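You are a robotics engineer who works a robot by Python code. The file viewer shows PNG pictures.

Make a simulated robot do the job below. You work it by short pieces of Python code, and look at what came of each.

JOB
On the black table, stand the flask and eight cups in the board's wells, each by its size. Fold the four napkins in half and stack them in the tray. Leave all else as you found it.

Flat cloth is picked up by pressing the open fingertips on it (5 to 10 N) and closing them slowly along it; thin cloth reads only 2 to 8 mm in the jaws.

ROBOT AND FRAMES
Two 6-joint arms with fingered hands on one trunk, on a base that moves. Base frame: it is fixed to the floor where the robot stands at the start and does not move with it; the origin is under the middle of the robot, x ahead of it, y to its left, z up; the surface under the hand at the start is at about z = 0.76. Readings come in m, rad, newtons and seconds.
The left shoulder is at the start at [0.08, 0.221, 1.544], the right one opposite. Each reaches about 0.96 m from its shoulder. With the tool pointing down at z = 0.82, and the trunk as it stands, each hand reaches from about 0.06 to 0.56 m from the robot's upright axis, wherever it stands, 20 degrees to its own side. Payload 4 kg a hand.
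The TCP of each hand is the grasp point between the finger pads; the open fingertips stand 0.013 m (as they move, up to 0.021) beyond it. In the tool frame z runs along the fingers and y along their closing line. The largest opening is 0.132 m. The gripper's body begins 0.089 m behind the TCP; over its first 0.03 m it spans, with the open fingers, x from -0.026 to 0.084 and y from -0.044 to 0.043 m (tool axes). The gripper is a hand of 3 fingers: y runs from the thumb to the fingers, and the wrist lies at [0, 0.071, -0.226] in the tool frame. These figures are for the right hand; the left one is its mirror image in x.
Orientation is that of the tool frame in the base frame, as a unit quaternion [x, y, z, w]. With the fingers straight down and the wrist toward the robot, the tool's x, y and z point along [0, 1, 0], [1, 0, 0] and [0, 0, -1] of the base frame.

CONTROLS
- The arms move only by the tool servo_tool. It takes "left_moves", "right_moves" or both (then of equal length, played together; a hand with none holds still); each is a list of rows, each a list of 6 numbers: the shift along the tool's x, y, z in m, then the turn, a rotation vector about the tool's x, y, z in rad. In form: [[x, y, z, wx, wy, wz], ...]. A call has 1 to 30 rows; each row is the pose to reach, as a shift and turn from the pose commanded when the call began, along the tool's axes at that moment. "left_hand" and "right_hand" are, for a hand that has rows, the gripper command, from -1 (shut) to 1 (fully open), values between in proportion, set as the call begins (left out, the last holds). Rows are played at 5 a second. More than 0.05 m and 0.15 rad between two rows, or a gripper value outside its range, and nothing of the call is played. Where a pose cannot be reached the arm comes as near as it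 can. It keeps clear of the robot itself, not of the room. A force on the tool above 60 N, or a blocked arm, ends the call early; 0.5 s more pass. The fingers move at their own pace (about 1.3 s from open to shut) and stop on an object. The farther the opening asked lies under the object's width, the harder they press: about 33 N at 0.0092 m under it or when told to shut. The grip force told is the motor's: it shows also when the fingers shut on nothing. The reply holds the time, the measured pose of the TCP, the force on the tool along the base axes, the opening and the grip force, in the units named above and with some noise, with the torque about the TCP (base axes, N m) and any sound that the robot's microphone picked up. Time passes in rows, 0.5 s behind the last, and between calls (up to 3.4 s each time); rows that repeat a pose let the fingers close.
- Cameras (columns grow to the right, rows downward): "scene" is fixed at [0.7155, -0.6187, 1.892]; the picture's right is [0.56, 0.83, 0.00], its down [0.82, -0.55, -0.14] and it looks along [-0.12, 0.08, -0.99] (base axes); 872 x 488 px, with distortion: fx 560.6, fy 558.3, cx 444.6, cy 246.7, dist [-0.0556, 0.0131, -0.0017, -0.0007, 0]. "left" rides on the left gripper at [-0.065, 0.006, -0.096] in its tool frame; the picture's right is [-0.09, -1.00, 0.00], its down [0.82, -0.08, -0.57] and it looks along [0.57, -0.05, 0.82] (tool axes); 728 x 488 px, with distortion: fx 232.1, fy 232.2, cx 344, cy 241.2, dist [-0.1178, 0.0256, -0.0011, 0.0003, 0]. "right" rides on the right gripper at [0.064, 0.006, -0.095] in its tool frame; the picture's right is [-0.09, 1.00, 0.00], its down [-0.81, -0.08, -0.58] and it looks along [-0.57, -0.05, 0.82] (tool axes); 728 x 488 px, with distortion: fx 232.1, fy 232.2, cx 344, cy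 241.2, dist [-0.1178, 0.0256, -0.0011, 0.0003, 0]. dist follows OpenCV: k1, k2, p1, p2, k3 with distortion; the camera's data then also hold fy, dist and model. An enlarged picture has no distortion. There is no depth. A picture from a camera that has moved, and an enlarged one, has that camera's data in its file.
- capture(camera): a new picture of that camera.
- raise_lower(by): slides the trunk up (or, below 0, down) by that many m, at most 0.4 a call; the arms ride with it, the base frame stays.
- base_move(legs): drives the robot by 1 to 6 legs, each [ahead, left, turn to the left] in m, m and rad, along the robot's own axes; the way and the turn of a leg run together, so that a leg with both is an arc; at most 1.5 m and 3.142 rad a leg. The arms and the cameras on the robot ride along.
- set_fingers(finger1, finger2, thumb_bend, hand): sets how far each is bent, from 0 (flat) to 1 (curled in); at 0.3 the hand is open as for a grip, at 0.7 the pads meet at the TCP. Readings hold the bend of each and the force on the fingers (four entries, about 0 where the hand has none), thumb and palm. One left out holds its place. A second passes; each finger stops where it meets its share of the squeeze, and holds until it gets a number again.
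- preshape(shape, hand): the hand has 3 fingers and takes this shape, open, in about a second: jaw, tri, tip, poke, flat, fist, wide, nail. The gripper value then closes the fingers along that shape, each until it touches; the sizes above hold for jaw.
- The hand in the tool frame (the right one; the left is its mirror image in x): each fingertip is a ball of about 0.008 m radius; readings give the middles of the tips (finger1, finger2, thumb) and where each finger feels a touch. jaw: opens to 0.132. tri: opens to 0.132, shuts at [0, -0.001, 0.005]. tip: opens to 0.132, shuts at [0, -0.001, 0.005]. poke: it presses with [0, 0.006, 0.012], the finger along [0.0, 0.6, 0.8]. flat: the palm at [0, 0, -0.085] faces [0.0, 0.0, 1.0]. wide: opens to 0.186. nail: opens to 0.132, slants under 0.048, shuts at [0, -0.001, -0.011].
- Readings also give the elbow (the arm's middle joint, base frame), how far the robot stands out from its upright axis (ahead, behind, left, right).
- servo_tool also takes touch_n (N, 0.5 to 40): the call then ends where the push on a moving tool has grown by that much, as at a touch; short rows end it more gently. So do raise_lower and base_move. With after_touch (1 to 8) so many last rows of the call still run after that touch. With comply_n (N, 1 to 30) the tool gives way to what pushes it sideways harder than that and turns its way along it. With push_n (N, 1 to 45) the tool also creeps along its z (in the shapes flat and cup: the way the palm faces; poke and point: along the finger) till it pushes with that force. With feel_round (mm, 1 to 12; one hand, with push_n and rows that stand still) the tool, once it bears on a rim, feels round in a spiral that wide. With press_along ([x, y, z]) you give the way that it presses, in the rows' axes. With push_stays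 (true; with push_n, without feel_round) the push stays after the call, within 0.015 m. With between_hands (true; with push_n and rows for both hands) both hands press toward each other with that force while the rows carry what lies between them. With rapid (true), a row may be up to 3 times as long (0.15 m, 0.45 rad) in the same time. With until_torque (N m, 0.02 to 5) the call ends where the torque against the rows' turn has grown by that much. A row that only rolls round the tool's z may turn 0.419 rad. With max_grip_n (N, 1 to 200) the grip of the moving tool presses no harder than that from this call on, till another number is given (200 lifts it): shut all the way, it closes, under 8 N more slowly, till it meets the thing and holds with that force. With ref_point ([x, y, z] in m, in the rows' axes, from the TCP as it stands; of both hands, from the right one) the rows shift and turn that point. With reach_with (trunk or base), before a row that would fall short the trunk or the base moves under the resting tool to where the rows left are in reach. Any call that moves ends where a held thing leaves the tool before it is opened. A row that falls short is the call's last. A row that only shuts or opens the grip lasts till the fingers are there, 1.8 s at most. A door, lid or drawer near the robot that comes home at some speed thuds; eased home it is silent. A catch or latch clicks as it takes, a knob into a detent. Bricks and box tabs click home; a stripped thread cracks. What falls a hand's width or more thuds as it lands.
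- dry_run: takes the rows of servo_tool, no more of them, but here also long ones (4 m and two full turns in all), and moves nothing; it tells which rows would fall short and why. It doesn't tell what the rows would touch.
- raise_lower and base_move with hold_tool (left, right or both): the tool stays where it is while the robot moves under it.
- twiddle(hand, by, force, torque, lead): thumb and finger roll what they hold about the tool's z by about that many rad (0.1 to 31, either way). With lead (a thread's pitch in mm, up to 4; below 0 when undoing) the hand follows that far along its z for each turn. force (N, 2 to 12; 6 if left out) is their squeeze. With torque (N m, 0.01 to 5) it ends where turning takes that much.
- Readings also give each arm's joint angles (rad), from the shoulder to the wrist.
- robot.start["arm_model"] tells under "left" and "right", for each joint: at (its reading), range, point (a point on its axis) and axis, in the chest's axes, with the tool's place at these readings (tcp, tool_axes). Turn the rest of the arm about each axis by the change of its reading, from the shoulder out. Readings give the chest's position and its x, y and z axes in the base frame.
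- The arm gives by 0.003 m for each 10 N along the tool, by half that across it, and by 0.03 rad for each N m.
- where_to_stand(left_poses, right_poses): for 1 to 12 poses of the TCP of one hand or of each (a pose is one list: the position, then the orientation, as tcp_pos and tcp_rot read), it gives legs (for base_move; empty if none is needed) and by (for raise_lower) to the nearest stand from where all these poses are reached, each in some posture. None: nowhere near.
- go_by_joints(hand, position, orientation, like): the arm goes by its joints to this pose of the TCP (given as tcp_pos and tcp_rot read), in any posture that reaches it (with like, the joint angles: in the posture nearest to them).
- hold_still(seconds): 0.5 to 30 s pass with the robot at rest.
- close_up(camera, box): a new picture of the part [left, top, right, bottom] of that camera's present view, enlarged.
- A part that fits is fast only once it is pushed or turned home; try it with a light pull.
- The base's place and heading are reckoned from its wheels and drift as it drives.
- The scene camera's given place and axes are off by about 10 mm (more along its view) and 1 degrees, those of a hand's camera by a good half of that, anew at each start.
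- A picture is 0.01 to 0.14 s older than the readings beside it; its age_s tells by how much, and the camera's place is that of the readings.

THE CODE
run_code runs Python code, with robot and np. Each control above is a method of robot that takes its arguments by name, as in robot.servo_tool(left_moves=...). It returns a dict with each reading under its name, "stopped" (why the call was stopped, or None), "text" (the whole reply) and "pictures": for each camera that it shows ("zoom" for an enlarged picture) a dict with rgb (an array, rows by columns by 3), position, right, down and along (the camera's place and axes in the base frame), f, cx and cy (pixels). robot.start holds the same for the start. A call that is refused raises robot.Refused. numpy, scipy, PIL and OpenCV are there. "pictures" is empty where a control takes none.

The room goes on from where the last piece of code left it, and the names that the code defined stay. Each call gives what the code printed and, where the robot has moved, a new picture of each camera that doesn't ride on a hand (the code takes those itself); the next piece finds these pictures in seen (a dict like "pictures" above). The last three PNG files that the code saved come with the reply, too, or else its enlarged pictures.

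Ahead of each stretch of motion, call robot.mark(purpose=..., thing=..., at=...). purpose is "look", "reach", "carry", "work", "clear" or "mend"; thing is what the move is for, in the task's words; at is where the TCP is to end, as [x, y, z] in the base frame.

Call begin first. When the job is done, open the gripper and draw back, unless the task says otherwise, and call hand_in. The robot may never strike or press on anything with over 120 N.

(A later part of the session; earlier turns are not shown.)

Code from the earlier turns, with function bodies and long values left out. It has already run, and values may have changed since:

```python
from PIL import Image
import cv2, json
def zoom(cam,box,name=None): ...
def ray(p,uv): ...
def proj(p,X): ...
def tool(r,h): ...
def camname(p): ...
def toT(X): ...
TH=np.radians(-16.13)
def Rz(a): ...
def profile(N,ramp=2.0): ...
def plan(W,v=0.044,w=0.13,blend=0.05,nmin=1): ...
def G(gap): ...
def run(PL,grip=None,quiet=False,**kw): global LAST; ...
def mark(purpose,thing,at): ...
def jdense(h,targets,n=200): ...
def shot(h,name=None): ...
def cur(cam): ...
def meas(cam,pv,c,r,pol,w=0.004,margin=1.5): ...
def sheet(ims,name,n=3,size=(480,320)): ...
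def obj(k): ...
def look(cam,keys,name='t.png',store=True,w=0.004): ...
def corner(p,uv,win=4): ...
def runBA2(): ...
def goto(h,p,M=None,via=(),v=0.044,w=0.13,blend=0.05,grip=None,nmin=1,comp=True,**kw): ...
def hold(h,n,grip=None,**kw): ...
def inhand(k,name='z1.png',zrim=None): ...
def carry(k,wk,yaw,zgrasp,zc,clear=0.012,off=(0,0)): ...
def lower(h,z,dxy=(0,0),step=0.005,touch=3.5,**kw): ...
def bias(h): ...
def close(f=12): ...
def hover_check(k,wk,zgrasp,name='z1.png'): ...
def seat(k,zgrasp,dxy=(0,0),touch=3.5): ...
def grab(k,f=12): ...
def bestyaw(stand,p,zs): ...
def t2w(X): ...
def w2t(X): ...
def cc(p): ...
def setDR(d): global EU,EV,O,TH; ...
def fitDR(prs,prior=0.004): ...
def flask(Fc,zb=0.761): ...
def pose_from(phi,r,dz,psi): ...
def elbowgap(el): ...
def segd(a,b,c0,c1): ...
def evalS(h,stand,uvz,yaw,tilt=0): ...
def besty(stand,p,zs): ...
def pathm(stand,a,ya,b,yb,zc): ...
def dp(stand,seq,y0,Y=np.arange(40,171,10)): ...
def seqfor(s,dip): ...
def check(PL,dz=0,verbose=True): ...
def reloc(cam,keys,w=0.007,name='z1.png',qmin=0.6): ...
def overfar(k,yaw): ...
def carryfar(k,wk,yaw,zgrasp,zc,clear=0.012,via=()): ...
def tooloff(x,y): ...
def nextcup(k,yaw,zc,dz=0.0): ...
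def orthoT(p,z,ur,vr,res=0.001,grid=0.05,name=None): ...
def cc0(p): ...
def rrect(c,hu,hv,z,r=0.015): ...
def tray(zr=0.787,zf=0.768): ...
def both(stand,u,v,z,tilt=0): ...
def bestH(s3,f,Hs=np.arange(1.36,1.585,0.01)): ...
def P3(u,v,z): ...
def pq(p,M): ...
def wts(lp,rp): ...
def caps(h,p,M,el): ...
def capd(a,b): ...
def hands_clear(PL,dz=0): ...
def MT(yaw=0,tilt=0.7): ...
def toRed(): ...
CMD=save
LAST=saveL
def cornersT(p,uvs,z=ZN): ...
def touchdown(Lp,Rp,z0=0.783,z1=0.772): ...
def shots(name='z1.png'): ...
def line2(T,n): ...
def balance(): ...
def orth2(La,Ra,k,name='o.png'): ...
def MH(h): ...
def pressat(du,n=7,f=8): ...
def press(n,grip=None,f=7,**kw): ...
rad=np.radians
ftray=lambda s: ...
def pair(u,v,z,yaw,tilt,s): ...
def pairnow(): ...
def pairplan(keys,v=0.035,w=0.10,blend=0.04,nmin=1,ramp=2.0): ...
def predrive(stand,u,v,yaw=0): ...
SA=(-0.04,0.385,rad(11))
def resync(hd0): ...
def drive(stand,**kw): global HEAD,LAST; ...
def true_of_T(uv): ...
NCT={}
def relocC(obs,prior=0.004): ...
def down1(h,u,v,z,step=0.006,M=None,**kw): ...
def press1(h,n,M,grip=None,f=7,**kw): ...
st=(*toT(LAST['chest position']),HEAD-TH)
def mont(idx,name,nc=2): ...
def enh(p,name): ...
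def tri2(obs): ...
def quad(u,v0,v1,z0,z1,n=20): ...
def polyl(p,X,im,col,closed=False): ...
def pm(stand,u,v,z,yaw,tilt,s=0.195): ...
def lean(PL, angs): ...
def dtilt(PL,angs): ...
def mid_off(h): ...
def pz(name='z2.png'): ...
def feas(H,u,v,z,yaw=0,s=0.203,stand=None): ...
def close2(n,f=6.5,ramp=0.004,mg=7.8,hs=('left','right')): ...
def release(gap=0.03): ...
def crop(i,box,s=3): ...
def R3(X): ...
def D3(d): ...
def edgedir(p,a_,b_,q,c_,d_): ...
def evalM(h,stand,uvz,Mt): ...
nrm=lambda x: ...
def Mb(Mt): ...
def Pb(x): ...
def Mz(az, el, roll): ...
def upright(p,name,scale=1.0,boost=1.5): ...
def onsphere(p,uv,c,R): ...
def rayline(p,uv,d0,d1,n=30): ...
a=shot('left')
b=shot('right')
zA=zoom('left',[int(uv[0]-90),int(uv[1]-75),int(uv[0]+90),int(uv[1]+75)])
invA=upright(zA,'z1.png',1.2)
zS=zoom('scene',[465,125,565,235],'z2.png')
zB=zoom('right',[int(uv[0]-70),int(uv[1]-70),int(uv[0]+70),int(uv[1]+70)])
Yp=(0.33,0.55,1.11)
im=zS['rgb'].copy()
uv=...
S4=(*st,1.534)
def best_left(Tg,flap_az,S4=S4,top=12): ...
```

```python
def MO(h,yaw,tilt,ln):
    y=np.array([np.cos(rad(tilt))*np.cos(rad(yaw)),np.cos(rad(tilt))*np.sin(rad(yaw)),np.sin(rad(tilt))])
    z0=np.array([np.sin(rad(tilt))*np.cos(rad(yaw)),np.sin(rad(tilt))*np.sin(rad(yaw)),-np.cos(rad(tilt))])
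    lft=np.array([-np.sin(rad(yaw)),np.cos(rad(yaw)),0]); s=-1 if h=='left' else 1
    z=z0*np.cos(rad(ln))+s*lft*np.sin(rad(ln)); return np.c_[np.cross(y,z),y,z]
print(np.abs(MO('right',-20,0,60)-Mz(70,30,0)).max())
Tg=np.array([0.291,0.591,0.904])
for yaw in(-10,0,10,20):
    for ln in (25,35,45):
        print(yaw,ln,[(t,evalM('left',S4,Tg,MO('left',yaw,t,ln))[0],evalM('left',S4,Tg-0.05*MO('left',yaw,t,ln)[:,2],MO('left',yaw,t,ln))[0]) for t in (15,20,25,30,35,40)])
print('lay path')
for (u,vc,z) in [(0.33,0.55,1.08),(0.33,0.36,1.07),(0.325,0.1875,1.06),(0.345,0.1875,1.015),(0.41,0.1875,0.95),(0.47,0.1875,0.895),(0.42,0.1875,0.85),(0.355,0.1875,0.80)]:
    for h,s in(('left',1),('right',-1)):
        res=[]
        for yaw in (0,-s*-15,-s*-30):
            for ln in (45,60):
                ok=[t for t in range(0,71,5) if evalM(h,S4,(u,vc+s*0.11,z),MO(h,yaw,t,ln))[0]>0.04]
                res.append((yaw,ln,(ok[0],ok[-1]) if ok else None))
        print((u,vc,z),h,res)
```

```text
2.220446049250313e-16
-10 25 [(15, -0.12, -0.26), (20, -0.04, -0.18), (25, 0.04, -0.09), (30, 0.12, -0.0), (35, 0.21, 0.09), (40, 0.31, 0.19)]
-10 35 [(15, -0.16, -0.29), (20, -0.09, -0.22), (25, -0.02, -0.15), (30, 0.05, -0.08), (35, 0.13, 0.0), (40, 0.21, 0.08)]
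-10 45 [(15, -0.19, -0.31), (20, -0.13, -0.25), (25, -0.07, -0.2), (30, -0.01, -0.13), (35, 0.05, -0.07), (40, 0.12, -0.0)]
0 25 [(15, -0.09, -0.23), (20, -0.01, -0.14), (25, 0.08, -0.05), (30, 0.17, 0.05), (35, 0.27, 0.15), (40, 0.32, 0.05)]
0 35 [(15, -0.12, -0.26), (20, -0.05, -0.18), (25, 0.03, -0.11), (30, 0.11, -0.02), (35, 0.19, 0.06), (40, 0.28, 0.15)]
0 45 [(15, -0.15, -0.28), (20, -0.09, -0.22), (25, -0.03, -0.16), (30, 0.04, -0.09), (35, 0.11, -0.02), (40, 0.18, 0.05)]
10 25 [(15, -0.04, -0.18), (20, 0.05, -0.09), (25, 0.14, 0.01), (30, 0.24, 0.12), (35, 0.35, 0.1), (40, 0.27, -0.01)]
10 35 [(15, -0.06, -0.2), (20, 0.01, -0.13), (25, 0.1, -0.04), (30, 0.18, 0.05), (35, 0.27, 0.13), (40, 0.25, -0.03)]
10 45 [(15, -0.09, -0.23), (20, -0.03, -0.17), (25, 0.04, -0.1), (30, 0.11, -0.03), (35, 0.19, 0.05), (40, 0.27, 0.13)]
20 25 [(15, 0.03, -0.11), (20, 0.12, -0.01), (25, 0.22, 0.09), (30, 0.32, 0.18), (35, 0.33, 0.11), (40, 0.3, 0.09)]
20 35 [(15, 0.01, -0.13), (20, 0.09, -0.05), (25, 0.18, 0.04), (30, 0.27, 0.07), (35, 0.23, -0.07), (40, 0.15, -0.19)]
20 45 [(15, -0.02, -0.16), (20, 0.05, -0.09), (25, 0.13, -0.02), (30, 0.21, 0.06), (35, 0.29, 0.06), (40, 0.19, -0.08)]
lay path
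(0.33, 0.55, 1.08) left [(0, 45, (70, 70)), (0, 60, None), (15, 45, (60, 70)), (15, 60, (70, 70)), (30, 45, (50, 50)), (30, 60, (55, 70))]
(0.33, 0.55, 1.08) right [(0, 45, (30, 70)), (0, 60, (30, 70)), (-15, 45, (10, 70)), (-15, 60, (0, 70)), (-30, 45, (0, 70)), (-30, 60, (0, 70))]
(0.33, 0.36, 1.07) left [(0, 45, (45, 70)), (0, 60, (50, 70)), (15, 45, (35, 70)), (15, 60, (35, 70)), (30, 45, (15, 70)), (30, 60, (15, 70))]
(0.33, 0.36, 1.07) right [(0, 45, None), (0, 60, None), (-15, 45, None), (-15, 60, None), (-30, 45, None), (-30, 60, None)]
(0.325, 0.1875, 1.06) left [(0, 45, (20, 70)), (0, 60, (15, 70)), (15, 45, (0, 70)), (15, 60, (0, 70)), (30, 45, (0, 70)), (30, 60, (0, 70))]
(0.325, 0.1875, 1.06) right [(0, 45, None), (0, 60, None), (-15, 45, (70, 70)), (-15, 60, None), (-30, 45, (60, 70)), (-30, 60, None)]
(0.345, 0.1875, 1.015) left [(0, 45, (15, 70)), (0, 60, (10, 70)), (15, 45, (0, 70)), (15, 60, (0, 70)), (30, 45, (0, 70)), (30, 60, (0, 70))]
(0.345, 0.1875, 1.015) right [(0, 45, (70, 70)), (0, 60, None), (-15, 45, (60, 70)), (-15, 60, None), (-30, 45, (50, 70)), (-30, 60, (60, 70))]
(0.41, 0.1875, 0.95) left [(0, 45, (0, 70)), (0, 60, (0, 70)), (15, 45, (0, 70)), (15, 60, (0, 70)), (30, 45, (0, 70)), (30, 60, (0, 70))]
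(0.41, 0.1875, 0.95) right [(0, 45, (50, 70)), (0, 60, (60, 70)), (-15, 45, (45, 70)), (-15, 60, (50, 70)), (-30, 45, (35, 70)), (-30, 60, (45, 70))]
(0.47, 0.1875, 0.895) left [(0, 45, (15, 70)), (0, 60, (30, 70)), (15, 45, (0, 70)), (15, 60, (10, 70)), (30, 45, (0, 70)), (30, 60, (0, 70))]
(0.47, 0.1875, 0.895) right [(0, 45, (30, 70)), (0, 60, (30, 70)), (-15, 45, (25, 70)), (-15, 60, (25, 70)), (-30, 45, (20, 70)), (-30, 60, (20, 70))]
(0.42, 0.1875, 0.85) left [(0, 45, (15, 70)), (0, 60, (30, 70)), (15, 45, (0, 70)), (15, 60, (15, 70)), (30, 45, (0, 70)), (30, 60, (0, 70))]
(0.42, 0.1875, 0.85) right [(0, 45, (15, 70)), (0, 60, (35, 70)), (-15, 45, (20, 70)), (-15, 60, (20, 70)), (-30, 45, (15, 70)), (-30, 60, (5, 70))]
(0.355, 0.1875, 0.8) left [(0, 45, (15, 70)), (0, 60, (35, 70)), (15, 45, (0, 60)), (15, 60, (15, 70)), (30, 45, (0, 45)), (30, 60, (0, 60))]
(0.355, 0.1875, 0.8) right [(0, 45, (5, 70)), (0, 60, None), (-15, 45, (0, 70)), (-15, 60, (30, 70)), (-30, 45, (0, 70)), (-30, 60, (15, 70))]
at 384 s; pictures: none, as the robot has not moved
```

```python
print('start in table frame',toT([0,0,0][:2]),np.degrees(-TH), 'SA',SA)
path=[(0.33,1.055),(0.34,1.015),(0.41,0.95),(0.47,0.895),(0.42,0.855),(0.355,0.812)]
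def rng(h,S,uvz,yaw,ln):
    ok=[t for t in range(-20,71,5) if evalM(h,S,uvz,MO(h,yaw,t,ln))[0]>0.04]
    return (ok[0],ok[-1]) if ok else None
for S in [(-0.042,0.386,0.1955,1.534),(-0.042,0.386,0.1955,1.58),(-0.07,0.2,0.1955,1.534),(-0.07,0.1,0.1955,1.534),(-0.07,0.1,0,1.534),(-0.07,0.0,0.1955,1.534),(-0.05,0.0,0.1955,1.50),(-0.12,0.1,0.1955,1.534)]:
    print(S)
    for h,s,yaw,ln in(('left',1,0,10),('left',1,0,25),('right',-1,0,45),('right',-1,-10,55),('right',-1,0,60)):
        print('   ',h,yaw,ln,[rng(h,S,(u,0.1875+s*0.11,z),yaw,ln) for u,z in path])
```

```text
start in table frame [-0.3263  0.7804] 16.18727226864777 SA (-0.04, 0.385, np.float64(0.19198621771937624))
(-0.042, 0.386, 0.1955, 1.534)
    left 0 10 [(40, 70), (30, 70), (10, 70), (10, 70), (10, 70), (5, 55)]
    left 0 25 [(30, 70), (25, 70), (5, 70), (10, 70), (5, 70), (0, 60)]
    right 0 45 [None, (70, 70), (50, 70), (30, 70), (20, 70), (5, 70)]
    right -10 55 [None, None, (50, 70), (25, 70), (10, 70), (15, 70)]
    right 0 60 [None, None, (60, 70), (30, 70), (35, 70), (40, 65)]
(-0.042, 0.386, 0.1955, 1.58)
    left 0 10 [(30, 70), (20, 70), (0, 70), (20, 70), (20, 70), (15, 60)]
    left 0 25 [(20, 70), (15, 70), (-5, 70), (20, 70), (15, 70), (15, 60)]
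    right 0 45 [(70, 70), (60, 70), (40, 70), (20, 70), (20, 70), (20, 65)]
    right -10 55 [None, (65, 70), (40, 70), (30, 70), (35, 70), None]
    right 0 60 [None, None, (45, 70), None, None, None]
(-0.07, 0.2, 0.1955, 1.534)
    left 0 10 [(45, 70), (40, 70), (25, 70), (5, 70), (0, 70), (-5, 55)]
    left 0 25 [(40, 70), (35, 70), (25, 70), (5, 70), (0, 70), (-5, 55)]
    right 0 45 [None, (45, 45), (35, 70), (20, 70), (15, 70), (0, 70)]
    right -10 55 [None, None, (30, 70), (15, 70), (5, 70), (-5, 70)]
    right 0 60 [None, (55, 70), (40, 70), (10, 70), (10, 70), (10, 70)]
(-0.07, 0.1, 0.1955, 1.534)
    left 0 10 [(45, 70), (40, 70), (30, 70), (0, 70), (0, 70), (-5, 55)]
    left 0 25 [(45, 70), (40, 70), (30, 70), (5, 70), (0, 70), (0, 55)]
    right 0 45 [(40, 50), (35, 55), (25, 70), (5, 70), (-10, 70), (-10, 70)]
    right -10 55 [(30, 40), (25, 45), (15, 70), (-10, 70), (-10, 70), (-10, 70)]
    right 0 60 [(45, 55), (40, 60), (25, 70), (5, 70), (5, 70), (5, 70)]
(-0.07, 0.1, 0, 1.534)
    left 0 10 [(45, 65), (40, 70), (30, 70), (20, 70), (10, 70), (5, 60)]
    left 0 25 [(45, 50), (40, 50), (30, 70), (20, 70), (10, 70), (5, 55)]
    right 0 45 [(40, 70), (30, 70), (20, 70), (5, 70), (0, 70), (0, 70)]
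    right -10 55 [(30, 70), (25, 70), (10, 70), (5, 70), (0, 70), (0, 70)]
    right 0 60 [(40, 70), (35, 70), (20, 70), (20, 70), (15, 70), (15, 70)]
(-0.07, 0.0, 0.1955, 1.534)
    left 0 10 [(45, 65), (40, 65), (30, 70), (5, 70), (0, 70), (-5, 60)]
    left 0 25 [(55, 70), (45, 70), (35, 70), (10, 70), (5, 70), (0, 55)]
    right 0 45 [(25, 70), (20, 70), (10, 70), (-5, 70), (-5, 70), (-5, 70)]
    right -10 55 [(5, 70), (0, 70), (-10, 70), (-5, 70), (-10, 70), (-10, 70)]
    right 0 60 [(25, 70), (20, 70), (5, 70), (10, 70), (5, 70), (5, 70)]
(-0.05, 0.0, 0.1955, 1.5)
    left 0 10 [(50, 60), (45, 60), (35, 70), (25, 70), (20, 70), (15, 60)]
    left 0 25 [(60, 70), (50, 70), (40, 70), (25, 70), (20, 70), (15, 55)]
    right 0 45 [(30, 70), (25, 70), (15, 70), (0, 70), (-10, 70), (-20, 70)]
    right -10 55 [(10, 70), (5, 70), (0, 70), (-20, 70), (-20, 70), (-20, 70)]
    right 0 60 [(30, 70), (20, 70), (15, 70), (-10, 70), (-10, 70), (-10, 70)]
(-0.12, 0.1, 0.1955, 1.534)
    left 0 10 [(45, 70), (40, 70), (25, 70), (15, 70), (10, 70), (5, 55)]
    left 0 25 [(45, 70), (40, 70), (25, 70), (20, 70), (15, 70), (10, 55)]
    right 0 45 [(40, 70), (35, 70), (25, 70), (5, 70), (5, 70), (0, 70)]
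    right -10 55 [(35, 65), (25, 70), (15, 70), (5, 70), (5, 70), (0, 70)]
    right 0 60 [(45, 70), (40, 70), (25, 70), (20, 70), (20, 70), (20, 70)]
at 384 s; pictures: none, as the robot has not moved
```

```python
Y0=np.array([0.33,0.55,1.11]); X0=np.array([0.294,0.607,0.887]); Tg0=np.array([0.290,0.590,0.904])
for Yp in [(0.33,0.55,1.11),(0.36,0.55,1.11),(0.38,0.55,1.10),(0.36,0.52,1.10),(0.40,0.52,1.10),(0.42,0.50,1.10)]:
    for yw in (-10,-5,0,5):
        m,q=evalM('right',S4,Yp,MO('right',yw,0,60))
        T=np.array(Yp)+Rz(rad(yw+20))@(Tg0-Y0); fa=-103+yw+20; f=np.array([np.cos(rad(fa)),np.sin(rad(fa)),0]); n=np.array([-f[1],f[0],0])
        best=None
        for yaw in range(-10,26,5):
            for t in range(10,50,2):
                M=MO('left',yaw,t,45); mis=np.degrees(np.arccos(min(1,M[:,1]@n)))
                if best is not None and mis>=best[0]: continue
                if evalM('left',S4,T,M)[0]>0.06 and evalM('left',S4,T-0.05*f+[0,0,0.005],M)[0]>0.03: best=(round(mis),yaw,t)
        print(Yp,yw,m,T.round(3),best)
```

```text
(0.33, 0.55, 1.11) -10 0.24 [0.284 0.582 0.904] (32, 10, 30)
(0.33, 0.55, 1.11) -5 0.14 [0.281 0.578 0.904] (31, 15, 28)
(0.33, 0.55, 1.11) 0 0.06 [0.279 0.574 0.904] (28, 25, 22)
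(0.33, 0.55, 1.11) 5 -0.02 [0.277 0.569 0.904] (25, 20, 24)
(0.36, 0.55, 1.11) -10 0.2 [0.314 0.582 0.904] (31, 15, 26)
(0.36, 0.55, 1.11) -5 0.11 [0.311 0.578 0.904] (29, 15, 26)
(0.36, 0.55, 1.11) 0 0.03 [0.309 0.574 0.904] (27, 25, 20)
(0.36, 0.55, 1.11) 5 -0.05 [0.307 0.569 0.904] (24, 25, 20)
(0.38, 0.55, 1.1) -10 0.19 [0.334 0.582 0.894] (29, 10, 26)
(0.38, 0.55, 1.1) -5 0.1 [0.331 0.578 0.894] (27, 10, 26)
(0.38, 0.55, 1.1) 0 0.02 [0.329 0.574 0.894] (25, 15, 24)
(0.38, 0.55, 1.1) 5 -0.06 [0.327 0.569 0.894] (21, 20, 20)
(0.36, 0.52, 1.1) -10 0.14 [0.314 0.552 0.894] (27, 10, 24)
(0.36, 0.52, 1.1) -5 0.05 [0.311 0.548 0.894] (25, 10, 24)
(0.36, 0.52, 1.1) 0 -0.03 [0.309 0.544 0.894] (22, 20, 18)
(0.36, 0.52, 1.1) 5 -0.11 [0.307 0.539 0.894] (19, 25, 14)
(0.4, 0.52, 1.1) -10 0.11 [0.354 0.552 0.894] (25, 10, 22)
(0.4, 0.52, 1.1) -5 0.02 [0.351 0.548 0.894] (23, 10, 22)
(0.4, 0.52, 1.1) 0 -0.06 [0.349 0.544 0.894] (21, 20, 16)
(0.4, 0.52, 1.1) 5 -0.13 [0.347 0.539 0.894] (18, 25, 12)
(0.42, 0.5, 1.1) -10 0.05 [0.374 0.532 0.894] (23, 5, 22)
(0.42, 0.5, 1.1) -5 -0.03 [0.371 0.528 0.894] (21, 15, 16)
(0.42, 0.5, 1.1) 0 -0.11 [0.369 0.524 0.894] (18, 15, 16)
(0.42, 0.5, 1.1) 5 -0.18 [0.367 0.519 0.894] (14, 20, 12)
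at 384 s; pictures: none, as the robot has not moved
```

```python
Y1=np.array([0.35,0.54,1.108]); MR1=MO('right',-5,0,60)
T1=Y1+Rz(rad(15))@(Tg0-Y0); print(T1, evalM('right',S4,Y1,MR1))
ML1=MO('left',12,29,45)
pre=T1+[-0.004,0.058,0.008]
print(evalM('left',S4,pre,ML1),evalM('left',S4,T1,ML1))
W={'left':jdense('left',[(Pb(pre),Mb(ML1))]),'right':[(Pb(Y1),Mb(MR1))]}
PL=plan(W,v=0.04,w=0.135,blend=0.01)
print(check(PL),hands_clear(PL))
for p,M in PL['left']: print(R3(p).round(3), D3(M[:,2]).round(2), D3(M[:,1]).round(2))
```

```text
[0.301  0.5683 0.902 ] (0.1, array([-0.24, -0.04,  0.  ,  1.9 ,  1.25, -1.91,  0.54]))
(0.05, array([ 0.35, -0.19,  0.  ,  1.65,  0.46, -1.96, -0.74])) (0.16, array([ 0.17, -0.24,  0.  ,  1.67,  0.53, -1.84, -0.58]))
left rows 15 margins [1.23 0.97 0.71 2.34 0.05 0.51] dmax 0.544 dq 0.14 elbowgap 0.079 flask 0.250
right rows 15 margins [1.52 0.95 0.5  1.61 0.1  2.33] dmax 0.480 dq 0.03 elbowgap 0.087 flask 0.190
hand-hand 0.111  hand-flask 0.202  zmin 0.910 vmax 0.696
True True
[0.262 0.696 0.99 ] [ 0.16 -0.86 -0.48] [-0.38 -0.51  0.77]
[0.268 0.687 0.991] [ 0.2  -0.88 -0.44] [-0.3  -0.48  0.82]
[0.274 0.677 0.991] [ 0.24 -0.88 -0.4 ] [-0.19 -0.45  0.87]
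[0.281 0.669 0.99 ] [ 0.28 -0.89 -0.37] [-0.08 -0.4   0.91]
[0.287 0.661 0.988] [ 0.32 -0.88 -0.35] [ 0.04 -0.36  0.93]
[0.292 0.655 0.984] [ 0.36 -0.87 -0.34] [ 0.15 -0.3   0.94]
[0.297 0.649 0.979] [ 0.4  -0.85 -0.34] [ 0.26 -0.25  0.93]
[0.301 0.644 0.973] [ 0.44 -0.83 -0.35] [ 0.37 -0.19  0.91]
[0.304 0.64  0.965] [ 0.47 -0.8  -0.37] [ 0.47 -0.13  0.87]
[0.306 0.636 0.956] [ 0.49 -0.77 -0.41] [ 0.57 -0.07  0.82]
[0.307 0.633 0.946] [ 0.5  -0.74 -0.45] [ 0.66 -0.01  0.75]
[0.305 0.631 0.936] [ 0.51 -0.7  -0.5 ] [0.73 0.05 0.68]
[0.303 0.628 0.924] [ 0.5  -0.67 -0.55] [0.8  0.11 0.59]
[0.299 0.627 0.914] [ 0.49 -0.63 -0.6 ] [0.84 0.16 0.52]
[0.297 0.626 0.91 ] [ 0.48 -0.62 -0.62] [0.86 0.18 0.48]
at 384 s; pictures: scene
```

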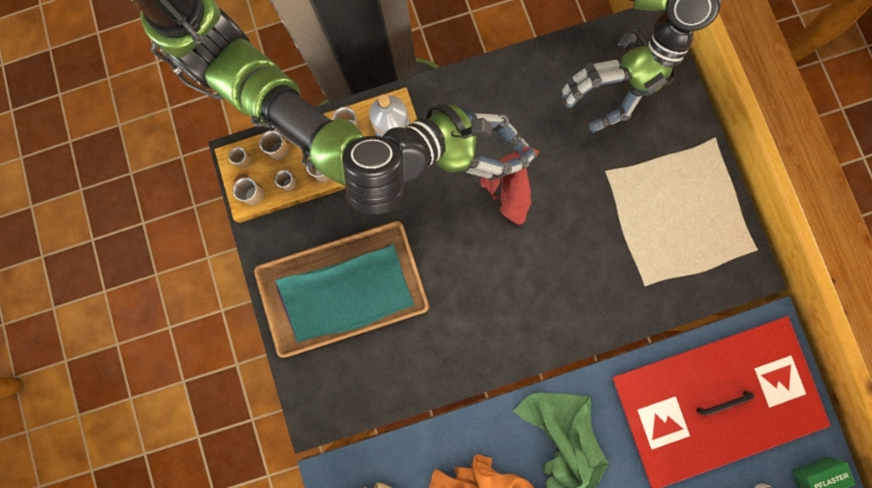

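```python
pre=T1+[-0.004,0.066,0.008]
W={'left':jdense('left',[(Pb(pre),Mb(ML1))]),'right':[(Pb(Y1),Mb(MR1))]}
PL=plan(W,v=0.04,w=0.135,blend=0.01)
if check(PL) and hands_clear(PL):
    mark('mend','red napkin, second corner',Pb(pre))
    run(PL,grip={'left':G(0.05)})
    a=shot('left'); b=shot('right')
    Image.fromarray(a['rgb']).save('z1.png')
    uv=proj(cc(a),Pb(T1)); print(uv)
    zA2=zoom('left',[int(uv[0]-130),int(uv[1]-100),int(uv[0]+130),int(uv[1]+100)]); zA2['cam']='left'
    invA2=upright(zA2,'z2.png',1.2)
    zS2=zoom('scene',[465,125,565,235],'z3.png'); zS2['cam']='scene'
```

```text
left rows 15 margins [1.23 0.97 0.72 2.34 0.04 0.51] dmax 0.546 dq 0.13 elbowgap 0.079 flask 0.250
right rows 15 margins [1.52 0.95 0.5  1.61 0.1  2.33] dmax 0.480 dq 0.03 elbowgap 0.087 flask 0.190
hand-hand 0.114  hand-flask 0.202  zmin 0.910 vmax 0.696
t=387.7 stop=None chest z 1.534
 left p=[ 0.557  -0.3133  0.9082] err(mm)=[-0.9  0.8 -1.8] rot=[-0.003 -0.002 -0.005] F=[-3.6, 0.3, -3.3] gap=0.0504 grip=0.1
 right p=[ 0.5812 -0.4194  1.1085] err(mm)=[-1.3  0.   0.5] rot=[-0.001 -0.001 -0.004] F=[-1.7, 1.8, -1.8] gap=0.0000 grip=7.3
  >> left joints allow a turn about the tool's z of: [1.222, 0.0] | right joints allow a turn about the tool's z of: [2.269, -3.491]
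[373.8999 136.9181]
at 388 s; pictures: scene, z1.png, z2.png, z3.png
```

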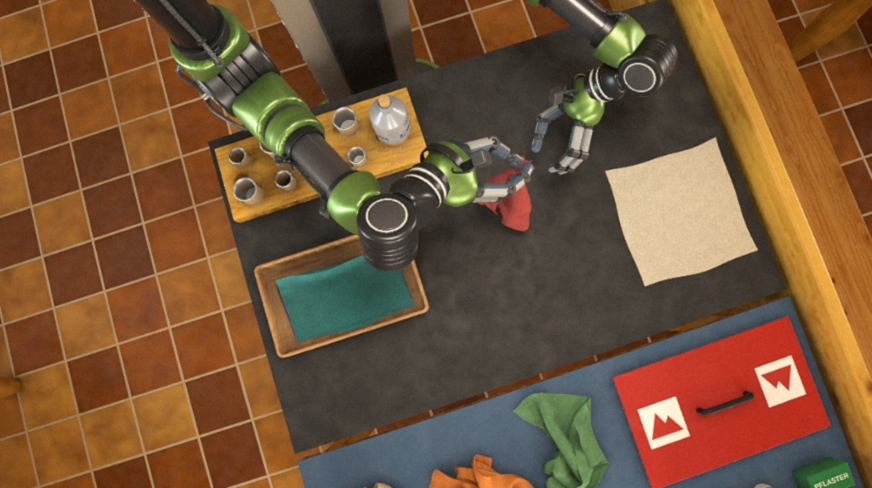

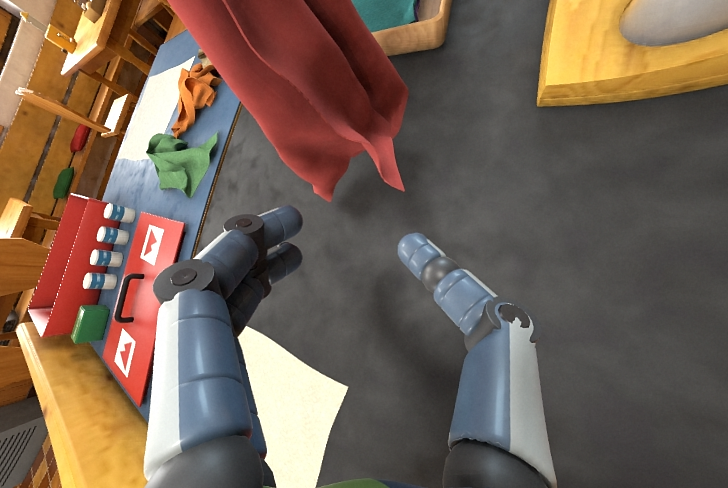

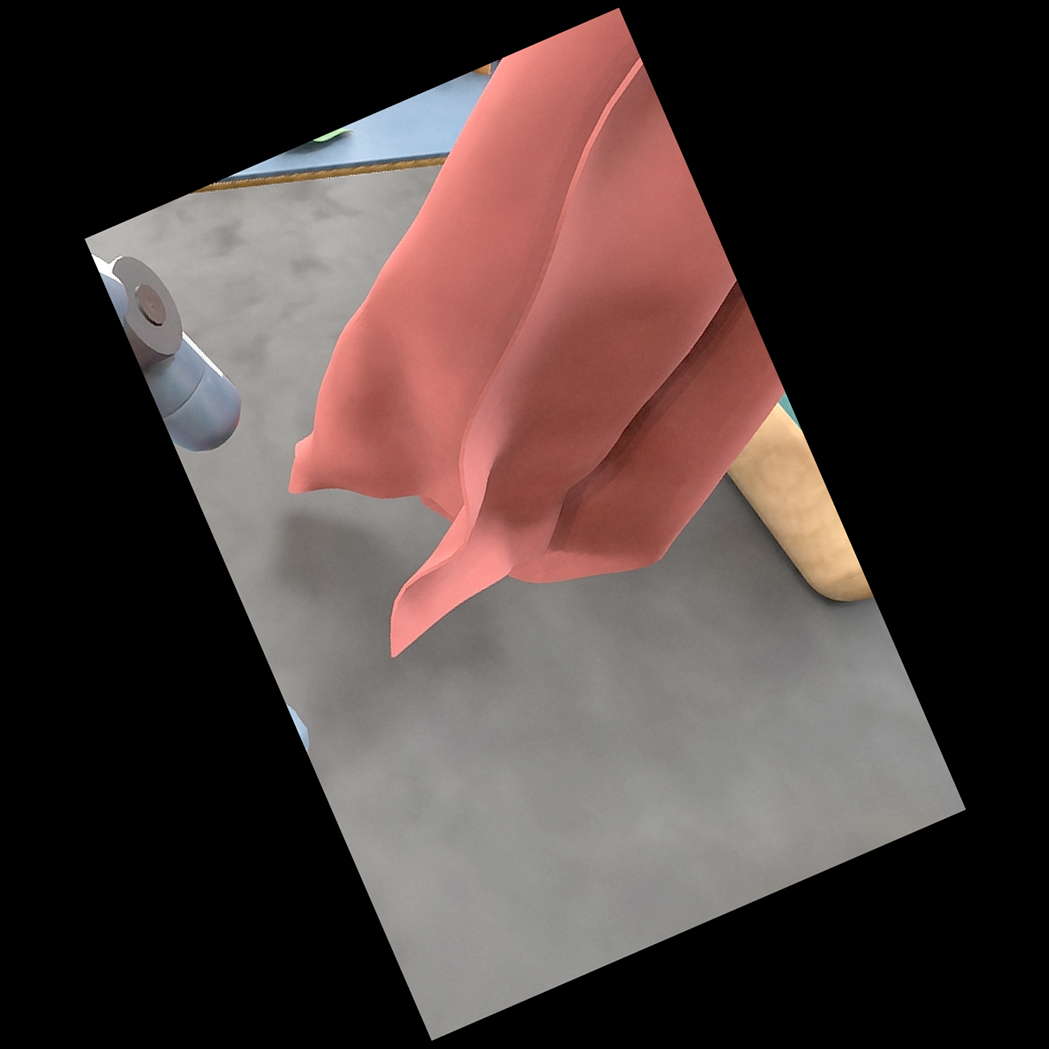

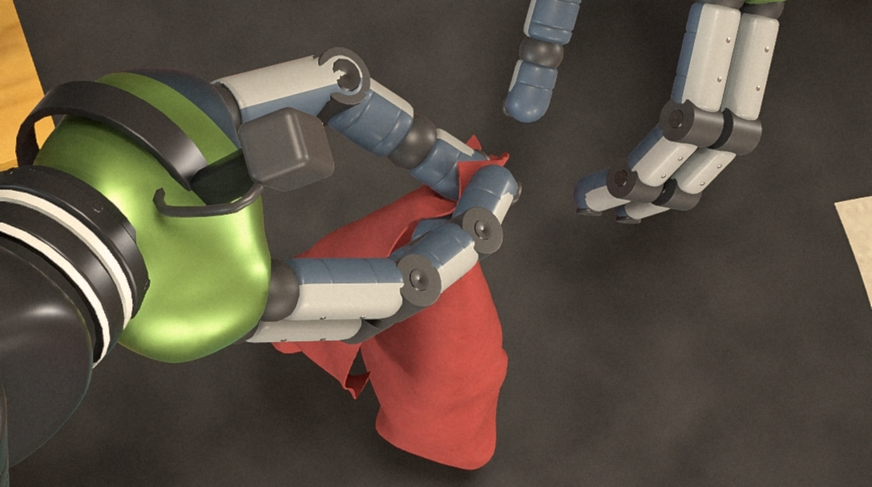

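```python
def moved(p,c0,c1,ang):
    q=dict(cc(p)); R=Rz(rad(ang)); q['position']=Pb(c1)+R@(np.array(q['position'])-Pb(c0))
    for k in('right','down','along'): q[k]=R@np.array(q[k])
    return q
def tri3(obs):
    A=np.zeros((3,3)); b_=np.zeros(3); L=[]
    for c,uv in obs:
        d=ray(c,np.array([uv],float))[0]; o=np.array(c['position']); Pm=np.eye(3)-np.outer(d,d); A+=Pm; b_+=Pm@o; L.append((Pm,o))
    X=np.linalg.solve(A,b_); return R3(X).round(4),[round(float(np.linalg.norm(Pm@(X-o))),4) for Pm,o in L]
cA=moved(zA,Y0,Y1+[0,0,0.0004],15)
print('X',tri3([(cA,invA(520,628)),(cc(zA2),invA2(394,657))]))
print('X scene',tri3([(cc(zS2),(508,157)),(cc(zA2),invA2(394,657))]),tri3([(cc(zS2),(473,136)),(cc(zA2),invA2(394,657))]))
print('kink1',tri3([(cA,invA(505,575)),(cc(zA2),invA2(397,597))]))
print('kink2',tri3([(cA,invA(528,505)),(cc(zA2),invA2(468,535))]))
print('bottom kink',tri3([(cA,invA(588,600)),(cc(zA2),invA2(510,572))]))
print('fold end',tri3([(cA,invA(618,608)),(cc(zA2),invA2(548,550))]))
print('W',tri3([(cA,invA(392,712)),(cc(zA2),invA2(290,492))]))
uv=proj(cc(b),Pb((0.32,0.56,0.92)))
zB2=zoom('right',[int(uv[0]-70),int(uv[1]-70),int(uv[0]+70),int(uv[1]+70)]); zB2['cam']='right'
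invB2=upright(zB2,'z3.png',1.2)
```

```text
X (array([0.2786, 0.6015, 0.9014]), [0.0028, 0.0028])
X scene (array([0.2846, 0.6035, 0.8976]), [0.0087, 0.0087]) (array([0.278 , 0.598 , 0.8981]), [0.0002, 0.0002])
kink1 (array([0.2872, 0.5999, 0.9105]), [0.0022, 0.0022])
kink2 (array([0.2904, 0.5902, 0.9251]), [0.0022, 0.0022])
bottom kink (array([0.297 , 0.561 , 0.8873]), [0.0018, 0.0018])
fold end (array([0.3069, 0.5378, 0.8726]), [0.0012, 0.0012])
W (array([0.3744, 0.582 , 0.8134]), [0.0032, 0.0032])
at 388 s; pictures: z3.png
```

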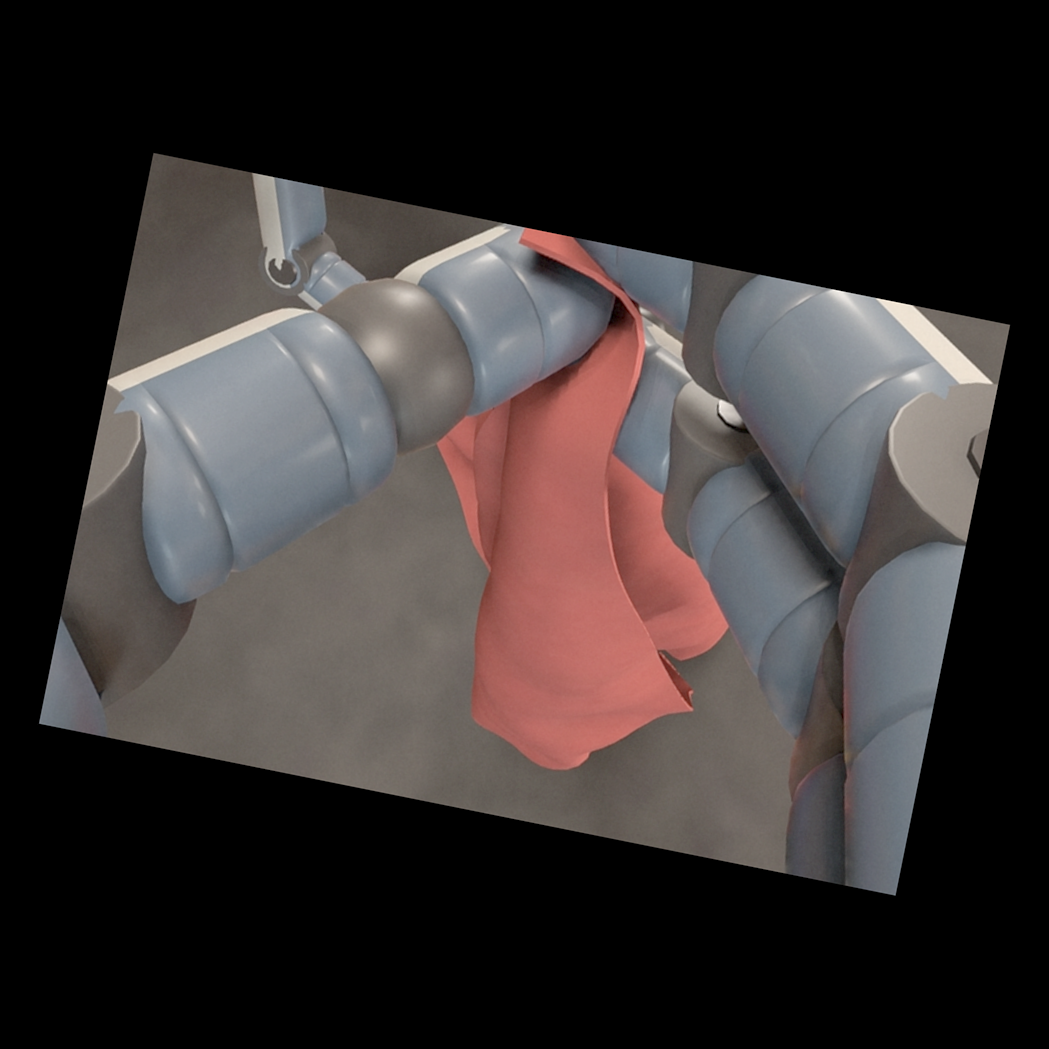

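```python
ML2=MO('left',19,29,48); T2=np.array([0.291,0.581,0.910])
print(evalM('left',S4,T2,ML2),evalM('left',S4,(0.280,0.615,0.912),MO('left',17,30,46)))
PL=plan({'left':[(Pb((0.279,0.615,0.912)),Mb(MO('left',17,30,46))),(Pb(T2)+[0.0009,-0.0008,0.0015],Mb(ML2))]},v=0.016,w=0.1,blend=0.012)
if check(PL) and hands_clear(PL):
    mark('mend','red napkin, second corner',Pb(T2))
    run(PL)
    a=shot('left')
    zA3=zoom('left',[230,130,460,290]); zA3['cam']='left'
    im=zA3['rgb'].copy(); p,M=tool(LAST,'left')
    for off,col in(([0,0,0.005],(0,255,0)),([0.012,0,0.005],(255,255,0)),([-0.012,0,0.005],(0,255,255))):
        q=proj(cc(zA3),p+M@off); cv2.circle(im,(int(q[0]),int(q[1])),4,col,-1)
    q=proj(cc(zA3),Pb((0.278,0.599,0.899))); cv2.circle(im,(int(q[0]),int(q[1])),4,(255,255,255),-1)
    Image.fromarray(im).save('z2.png')
    zS3=zoom('scene',[480,125,580,195],'z3.png'); zS3['cam']='scene'
```

```text
(0.16, array([ 0.26, -0.29,  0.  ,  1.71,  0.58, -1.84, -0.58])) (0.1, array([ 0.37, -0.28,  0.  ,  1.72,  0.5 , -1.91, -0.7 ]))
left rows 6 margins [1.5  0.87 0.84 2.28 0.05 2.26] dmax 0.542 dq 0.05 elbowgap 0.047 flask 0.243
hand-hand 0.107  hand-flask 0.174  zmin 0.910 vmax 0.631
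t=389.7 stop=None chest z 1.534
 left p=[ 0.5369 -0.3638  0.9096] err(mm)=[-1.3  0.6 -1.9] rot=[ 0.002 -0.003 -0.003] F=[-4.1, 0.7, -3.5] gap=0.0505 grip=0.0
  >> left joints allow a turn about the tool's z of: [2.094, -2.443]
at 390 s; pictures: scene, z2.png, z3.png
```

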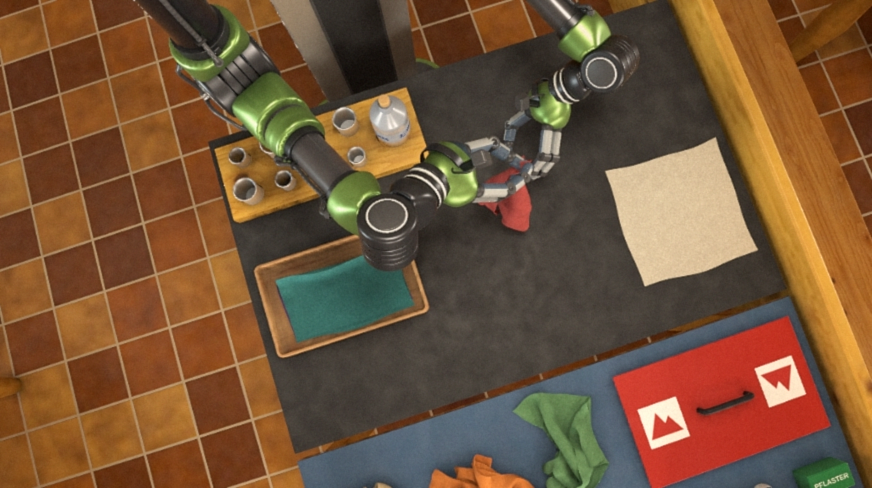

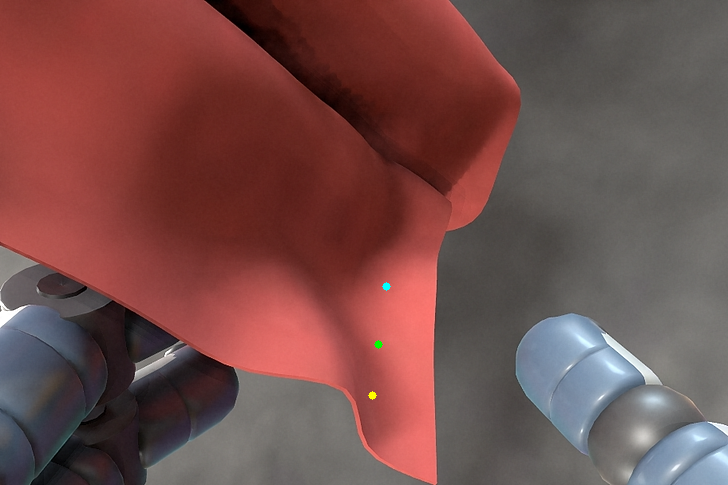

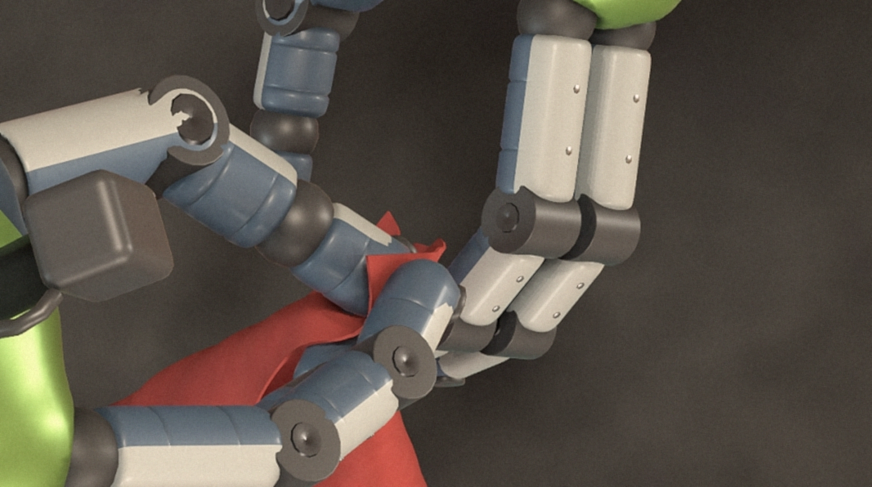

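```python
p,M=tool(LAST,'left')
for nm,u2,u3 in [('X',(394,657),(436,484)),('k1',(397,597),(365,450)),('k2',(468,535),(345,390)),('k3',(460,460),(235,367)),('bk',(510,572),(445,235))]:
    X,e=tri3([(cc(zA2),invA2(*u2)),(cc(zA3),u3)]); print(nm,X,e,'tool',(M.T@(Pb(X)-p)).round(4))
```

```text
X [0.2778 0.5978 0.8978] [0.0002, 0.0002] tool [ 0.0188 -0.0116 -0.0104]
k1 [0.288  0.5963 0.9069] [0.0007, 0.0007] tool [ 0.0131  0.0008 -0.0092]
k2 [0.289  0.5875 0.9233] [0.001, 0.001] tool [-0.004   0.0072 -0.013 ]
k3 [0.2988 0.5899 0.9356] [0.0007, 0.0007] tool [-0.0089  0.0219 -0.0163]
bk [0.3072 0.5427 0.8627] [0.0013, 0.0013] tool [ 0.0039 -0.0199  0.0592]
at 390 s; pictures: none, as the robot has not moved
```

```python
r=hold('left',12,grip=-1,max_grip_n=7.5)
print(r['left_fingertips'],r['left_finger forces'])
z=zoom('left',[230,130,460,320],'z2.png')
```

```text
t=393.4 stop=None chest z 1.534
 left p=[ 0.5369 -0.3639  0.91  ] err(mm)=[-1.3  0.5 -1.5] rot=[ 0.    -0.005 -0.004] F=[-3.3, 0.7, -3.0] gap=0.0000 grip=7.7
  >> left joints allow a turn about the tool's z of: [2.094, -2.443]
[[-0.0116, 0.0073, 0.0062], [0.0129, 0.0047, 0.0063], [0.0004, -0.0061, 0.0058]] [0.0, 0.1, 0.0, 0.0, 0.1, 0.0]
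at 394 s; pictures: scene, z2.png
```

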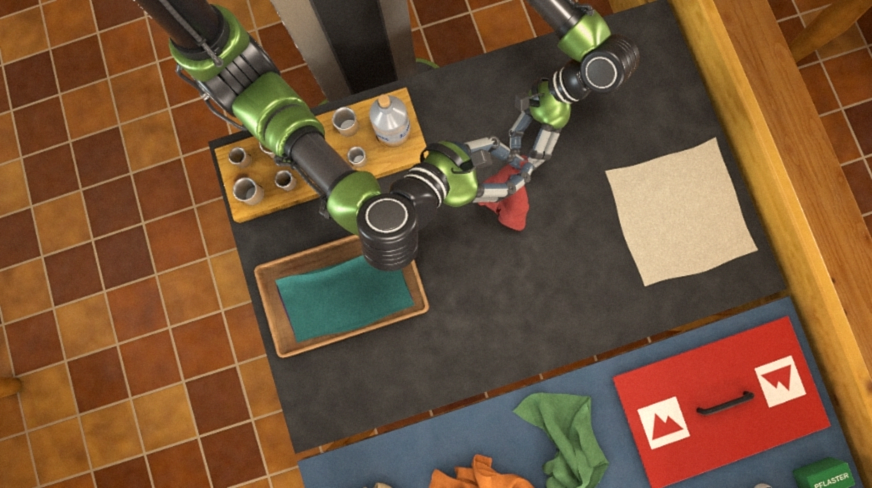

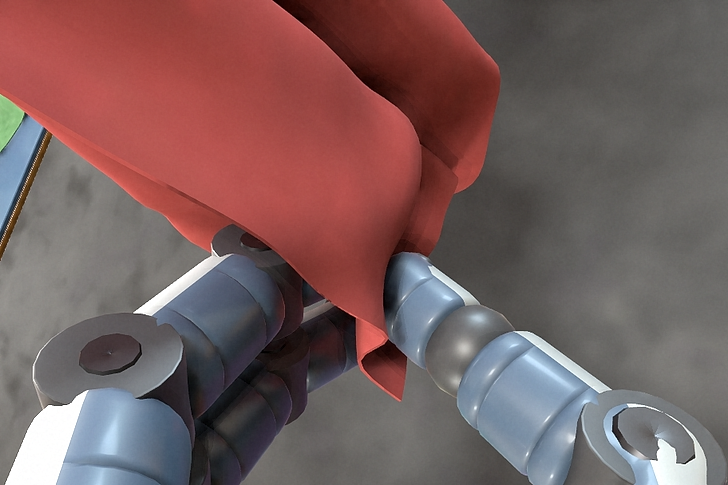

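```python
lp=[(0.47,1.03),(0.46,0.995),(0.38,0.91),(0.30,0.84),(0.25,0.80),(0.215,0.787)]
for h,v,yaw,ln in(('left',0.71,0,5),('left',0.71,10,5),('left',0.71,10,15),('right',0.505,-5,60),('right',0.505,-10,60),('right',0.505,-5,50),('right',0.505,-15,65)):
    print('   ',h,yaw,ln,[rng(h,S4,(u,v,z),yaw,ln) for u,z in lp])
```

```text
left 0 5 [(40, 70), (35, 70), (25, 70), (10, 55), (5, 40), (0, 30)]
    left 10 5 [(40, 70), (35, 70), (25, 70), (15, 50), (5, 40), (0, 30)]
    left 10 15 [(40, 70), (35, 70), (25, 70), (15, 55), (5, 45), (0, 70)]
    right -5 60 [(5, 70), (-5, 70), (-20, 70), (-20, 70), (-20, 55), (-20, 40)]
    right -10 60 [(-10, 70), (-20, 70), (-20, 70), (-20, 65), (-20, 45), (-20, 30)]
    right -5 50 [(10, 70), (0, 70), (-20, 70), (-20, 60), (-20, 40), (-20, 25)]
    right -15 65 [(-20, 70), (-20, 70), (-20, 70), (-20, 65), (-20, 45), (-20, 30)]
at 394 s; pictures: none, as the robot has not moved
```

```python
def duo(keys,v=0.035,w=0.11,nmin=1,ramp=2.0):
    # keys: list of (u,v,z,yaw,tilt,lean for left, then the same for right); first is the present state
    from scipy.interpolate import PchipInterpolator
    K=np.array(keys,float); seg=np.maximum(np.linalg.norm(np.diff(K[:,:3],axis=0),axis=1),np.linalg.norm(np.diff(K[:,6:9],axis=0),axis=1))+1e-4
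    S=np.r_[0,np.cumsum(seg)]; X=PchipInterpolator(S,K)(np.linspace(0,S[-1],500)); dX=np.diff(X,axis=0)
    c=np.max([np.linalg.norm(dX[:,:3],axis=1)/v,np.linalg.norm(dX[:,6:9],axis=1)/v,rad(np.linalg.norm(dX[:,3:6],axis=1))/w,rad(np.linalg.norm(dX[:,9:],axis=1))/w],axis=0)
    c=np.r_[0,np.cumsum(c+1e-9)]; N=nmin
    while profile(N,ramp)[1]<c[-1]: N+=1
    f=profile(N,ramp)[0]*c[-1]; Y=np.array([np.interp(f,c,X[:,j]) for j in range(12)]).T
    PL={'left':[(Pb(y[:3]),Mb(MO('left',*y[3:6]))) for y in Y],'right':[(Pb(y[6:9]),Mb(MO('right',*y[9:]))) for y in Y]}
    print('spacing',np.linalg.norm(Y[:,:3]-Y[:,6:9],axis=1).round(3))
    return PL
K0=[*R3(CMD['left'][0]),19,29,48,*R3(CMD['right'][0]),-5,0,60]
K1=[0.335,0.645,0.945,16,35,35, 0.38,0.525,1.095,-5,3,60]
K2=[0.41,0.70,1.0,10,42,15, 0.43,0.51,1.06,-5,8,60]
K3=[0.47,0.712,1.035,5,45,6, 0.47,0.507,1.035,-5,12,60]
PL=duo([K0,K1,K2,K3],v=0.026,w=0.09)
if check(PL) and hands_clear(PL):
    mark('mend','red napkin, spread by two corners',Pb(K3[:3]))
    run(PL)
    a,b=shots('z1.png')
    zS=zoom('scene',[470,130,670,290],'z3.png'); zS['cam']='scene'
```

```text
spacing [0.207 0.203 0.2   0.197 0.196 0.196 0.198 0.2   0.201 0.203 0.205 0.205]
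left rows 12 margins [1.58 0.87 0.64 2.3  0.14 2.43] dmax 0.524 dq 0.05 elbowgap 0.050 flask 0.245
right rows 12 margins [1.64 1.12 0.67 1.62 0.06 2.47] dmax 0.579 dq 0.06 elbowgap 0.124 flask 0.191
hand-hand 0.107  hand-flask 0.183  zmin 0.915 vmax 0.712
t=397.0 stop=None chest z 1.534
 left p=[ 0.7442 -0.2879  1.0349] err(mm)=[-1.5 -0.2 -0.1] rot=[-0.002 -0.01  -0.007] F=[-2.7, -1.3, -2.5] gap=0.0000 grip=7.5
 right p=[ 0.6866 -0.4846  1.0362] err(mm)=[-1.9 -0.   1.2] rot=[-0.005 -0.002 -0.005] F=[-1.3, 1.8, -1.4] gap=0.0000 grip=7.6
  >> left joints allow a turn about the tool's z of: [2.618, -3.142] | right joints allow a turn about the tool's z of: [2.793, -2.967]
at 399 s; pictures: scene, z1.png, z3.png
```

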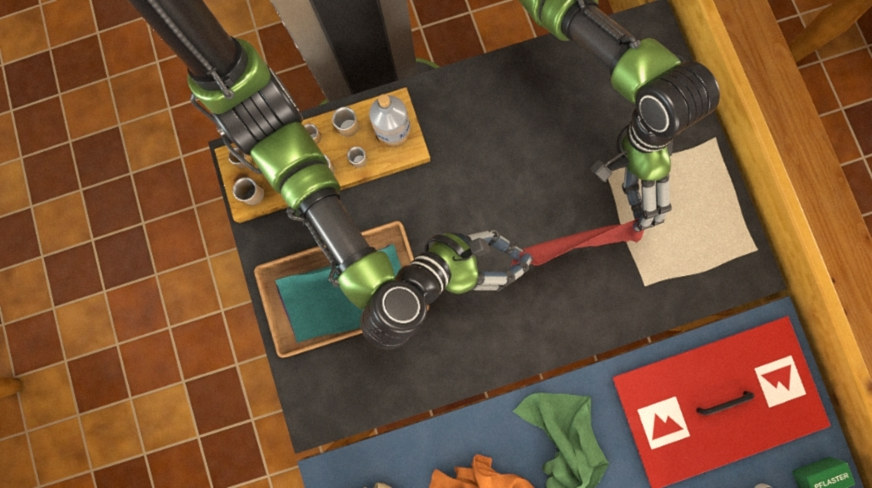

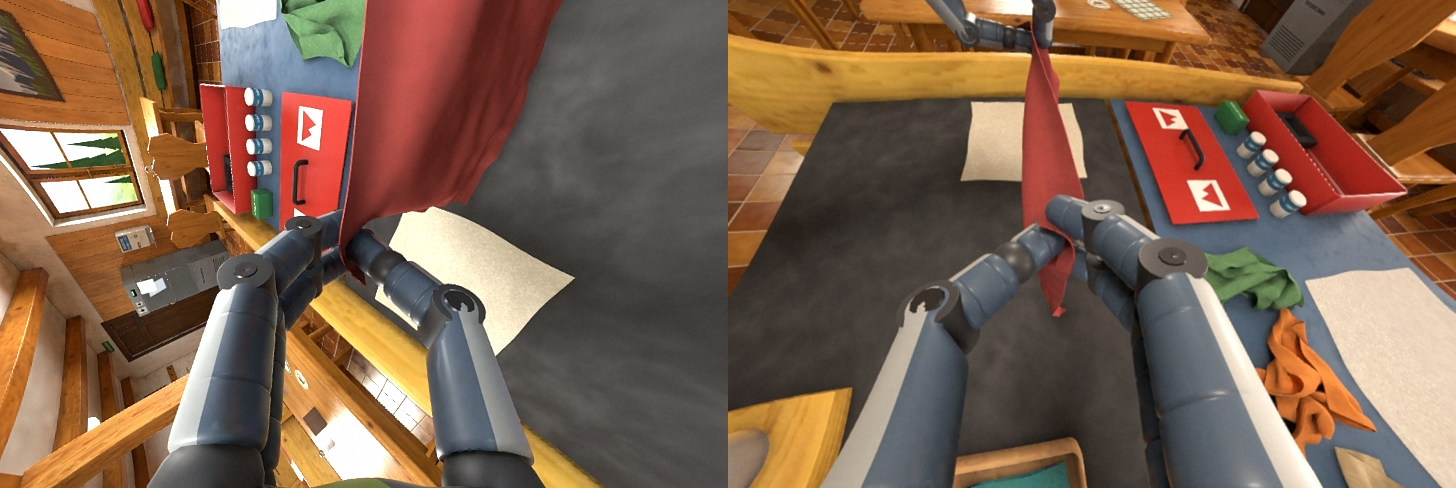

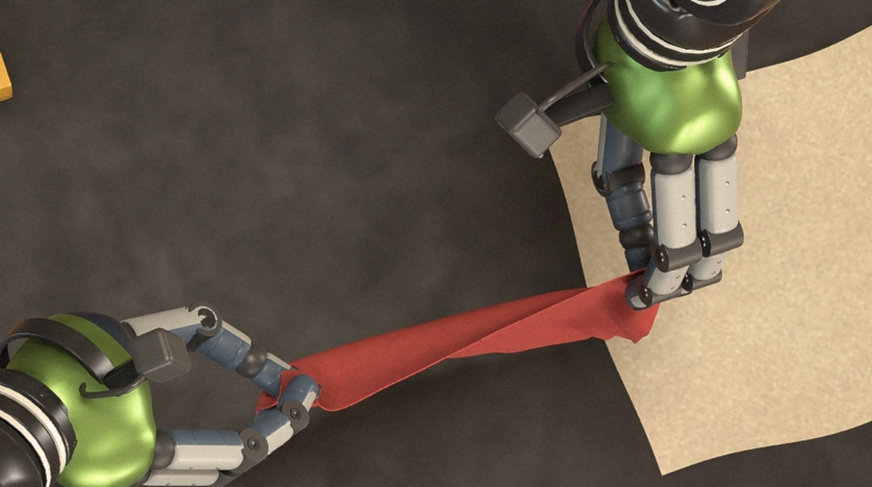

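```python
keys=[K3]
for (u,z,tl,tr,yl,lr) in [(0.462,0.995,42,14,4,60),(0.38,0.912,34,17,2,58),(0.30,0.842,27,19,0,55),(0.245,0.80,22,20,0,52),(0.20,0.787,19,19,0,50)]:
    keys.append([u-0.004*(tl-tr)/28,0.714,z,yl,tl,5, u,0.504,z,-5,tr,lr])
KL=keys[-1]
PL=duo(keys,v=0.024,w=0.09)
if check(PL) and hands_clear(PL):
    mark('mend','red napkin, lay it flat again',Pb(KL[:3]))
    run(PL)
    a,b=shots('z1.png')
    s=robot.capture(camera='scene')['pictures']['scene']; s['cam']='scene'
    zS=zoom('scene',[440,90,660,260],'z3.png'); zS['cam']='scene'
```

```text
spacing [0.206 0.209 0.21  0.21  0.21  0.21  0.21  0.21  0.21  0.21  0.21  0.21  0.21  0.21  0.21  0.21  0.21  0.21 ]
left rows 18 margins [1.56 0.84 0.69 2.75 0.16 2.47] dmax 0.565 dq 0.04 elbowgap 0.038 flask 0.231
right rows 18 margins [1.24 0.85 1.09 1.84 0.13 2.78] dmax 0.620 dq 0.07 elbowgap 0.087 flask 0.017
hand-hand 0.128  hand-flask -0.015  zmin 0.787 vmax 0.714
at 399 s; pictures: scene
```

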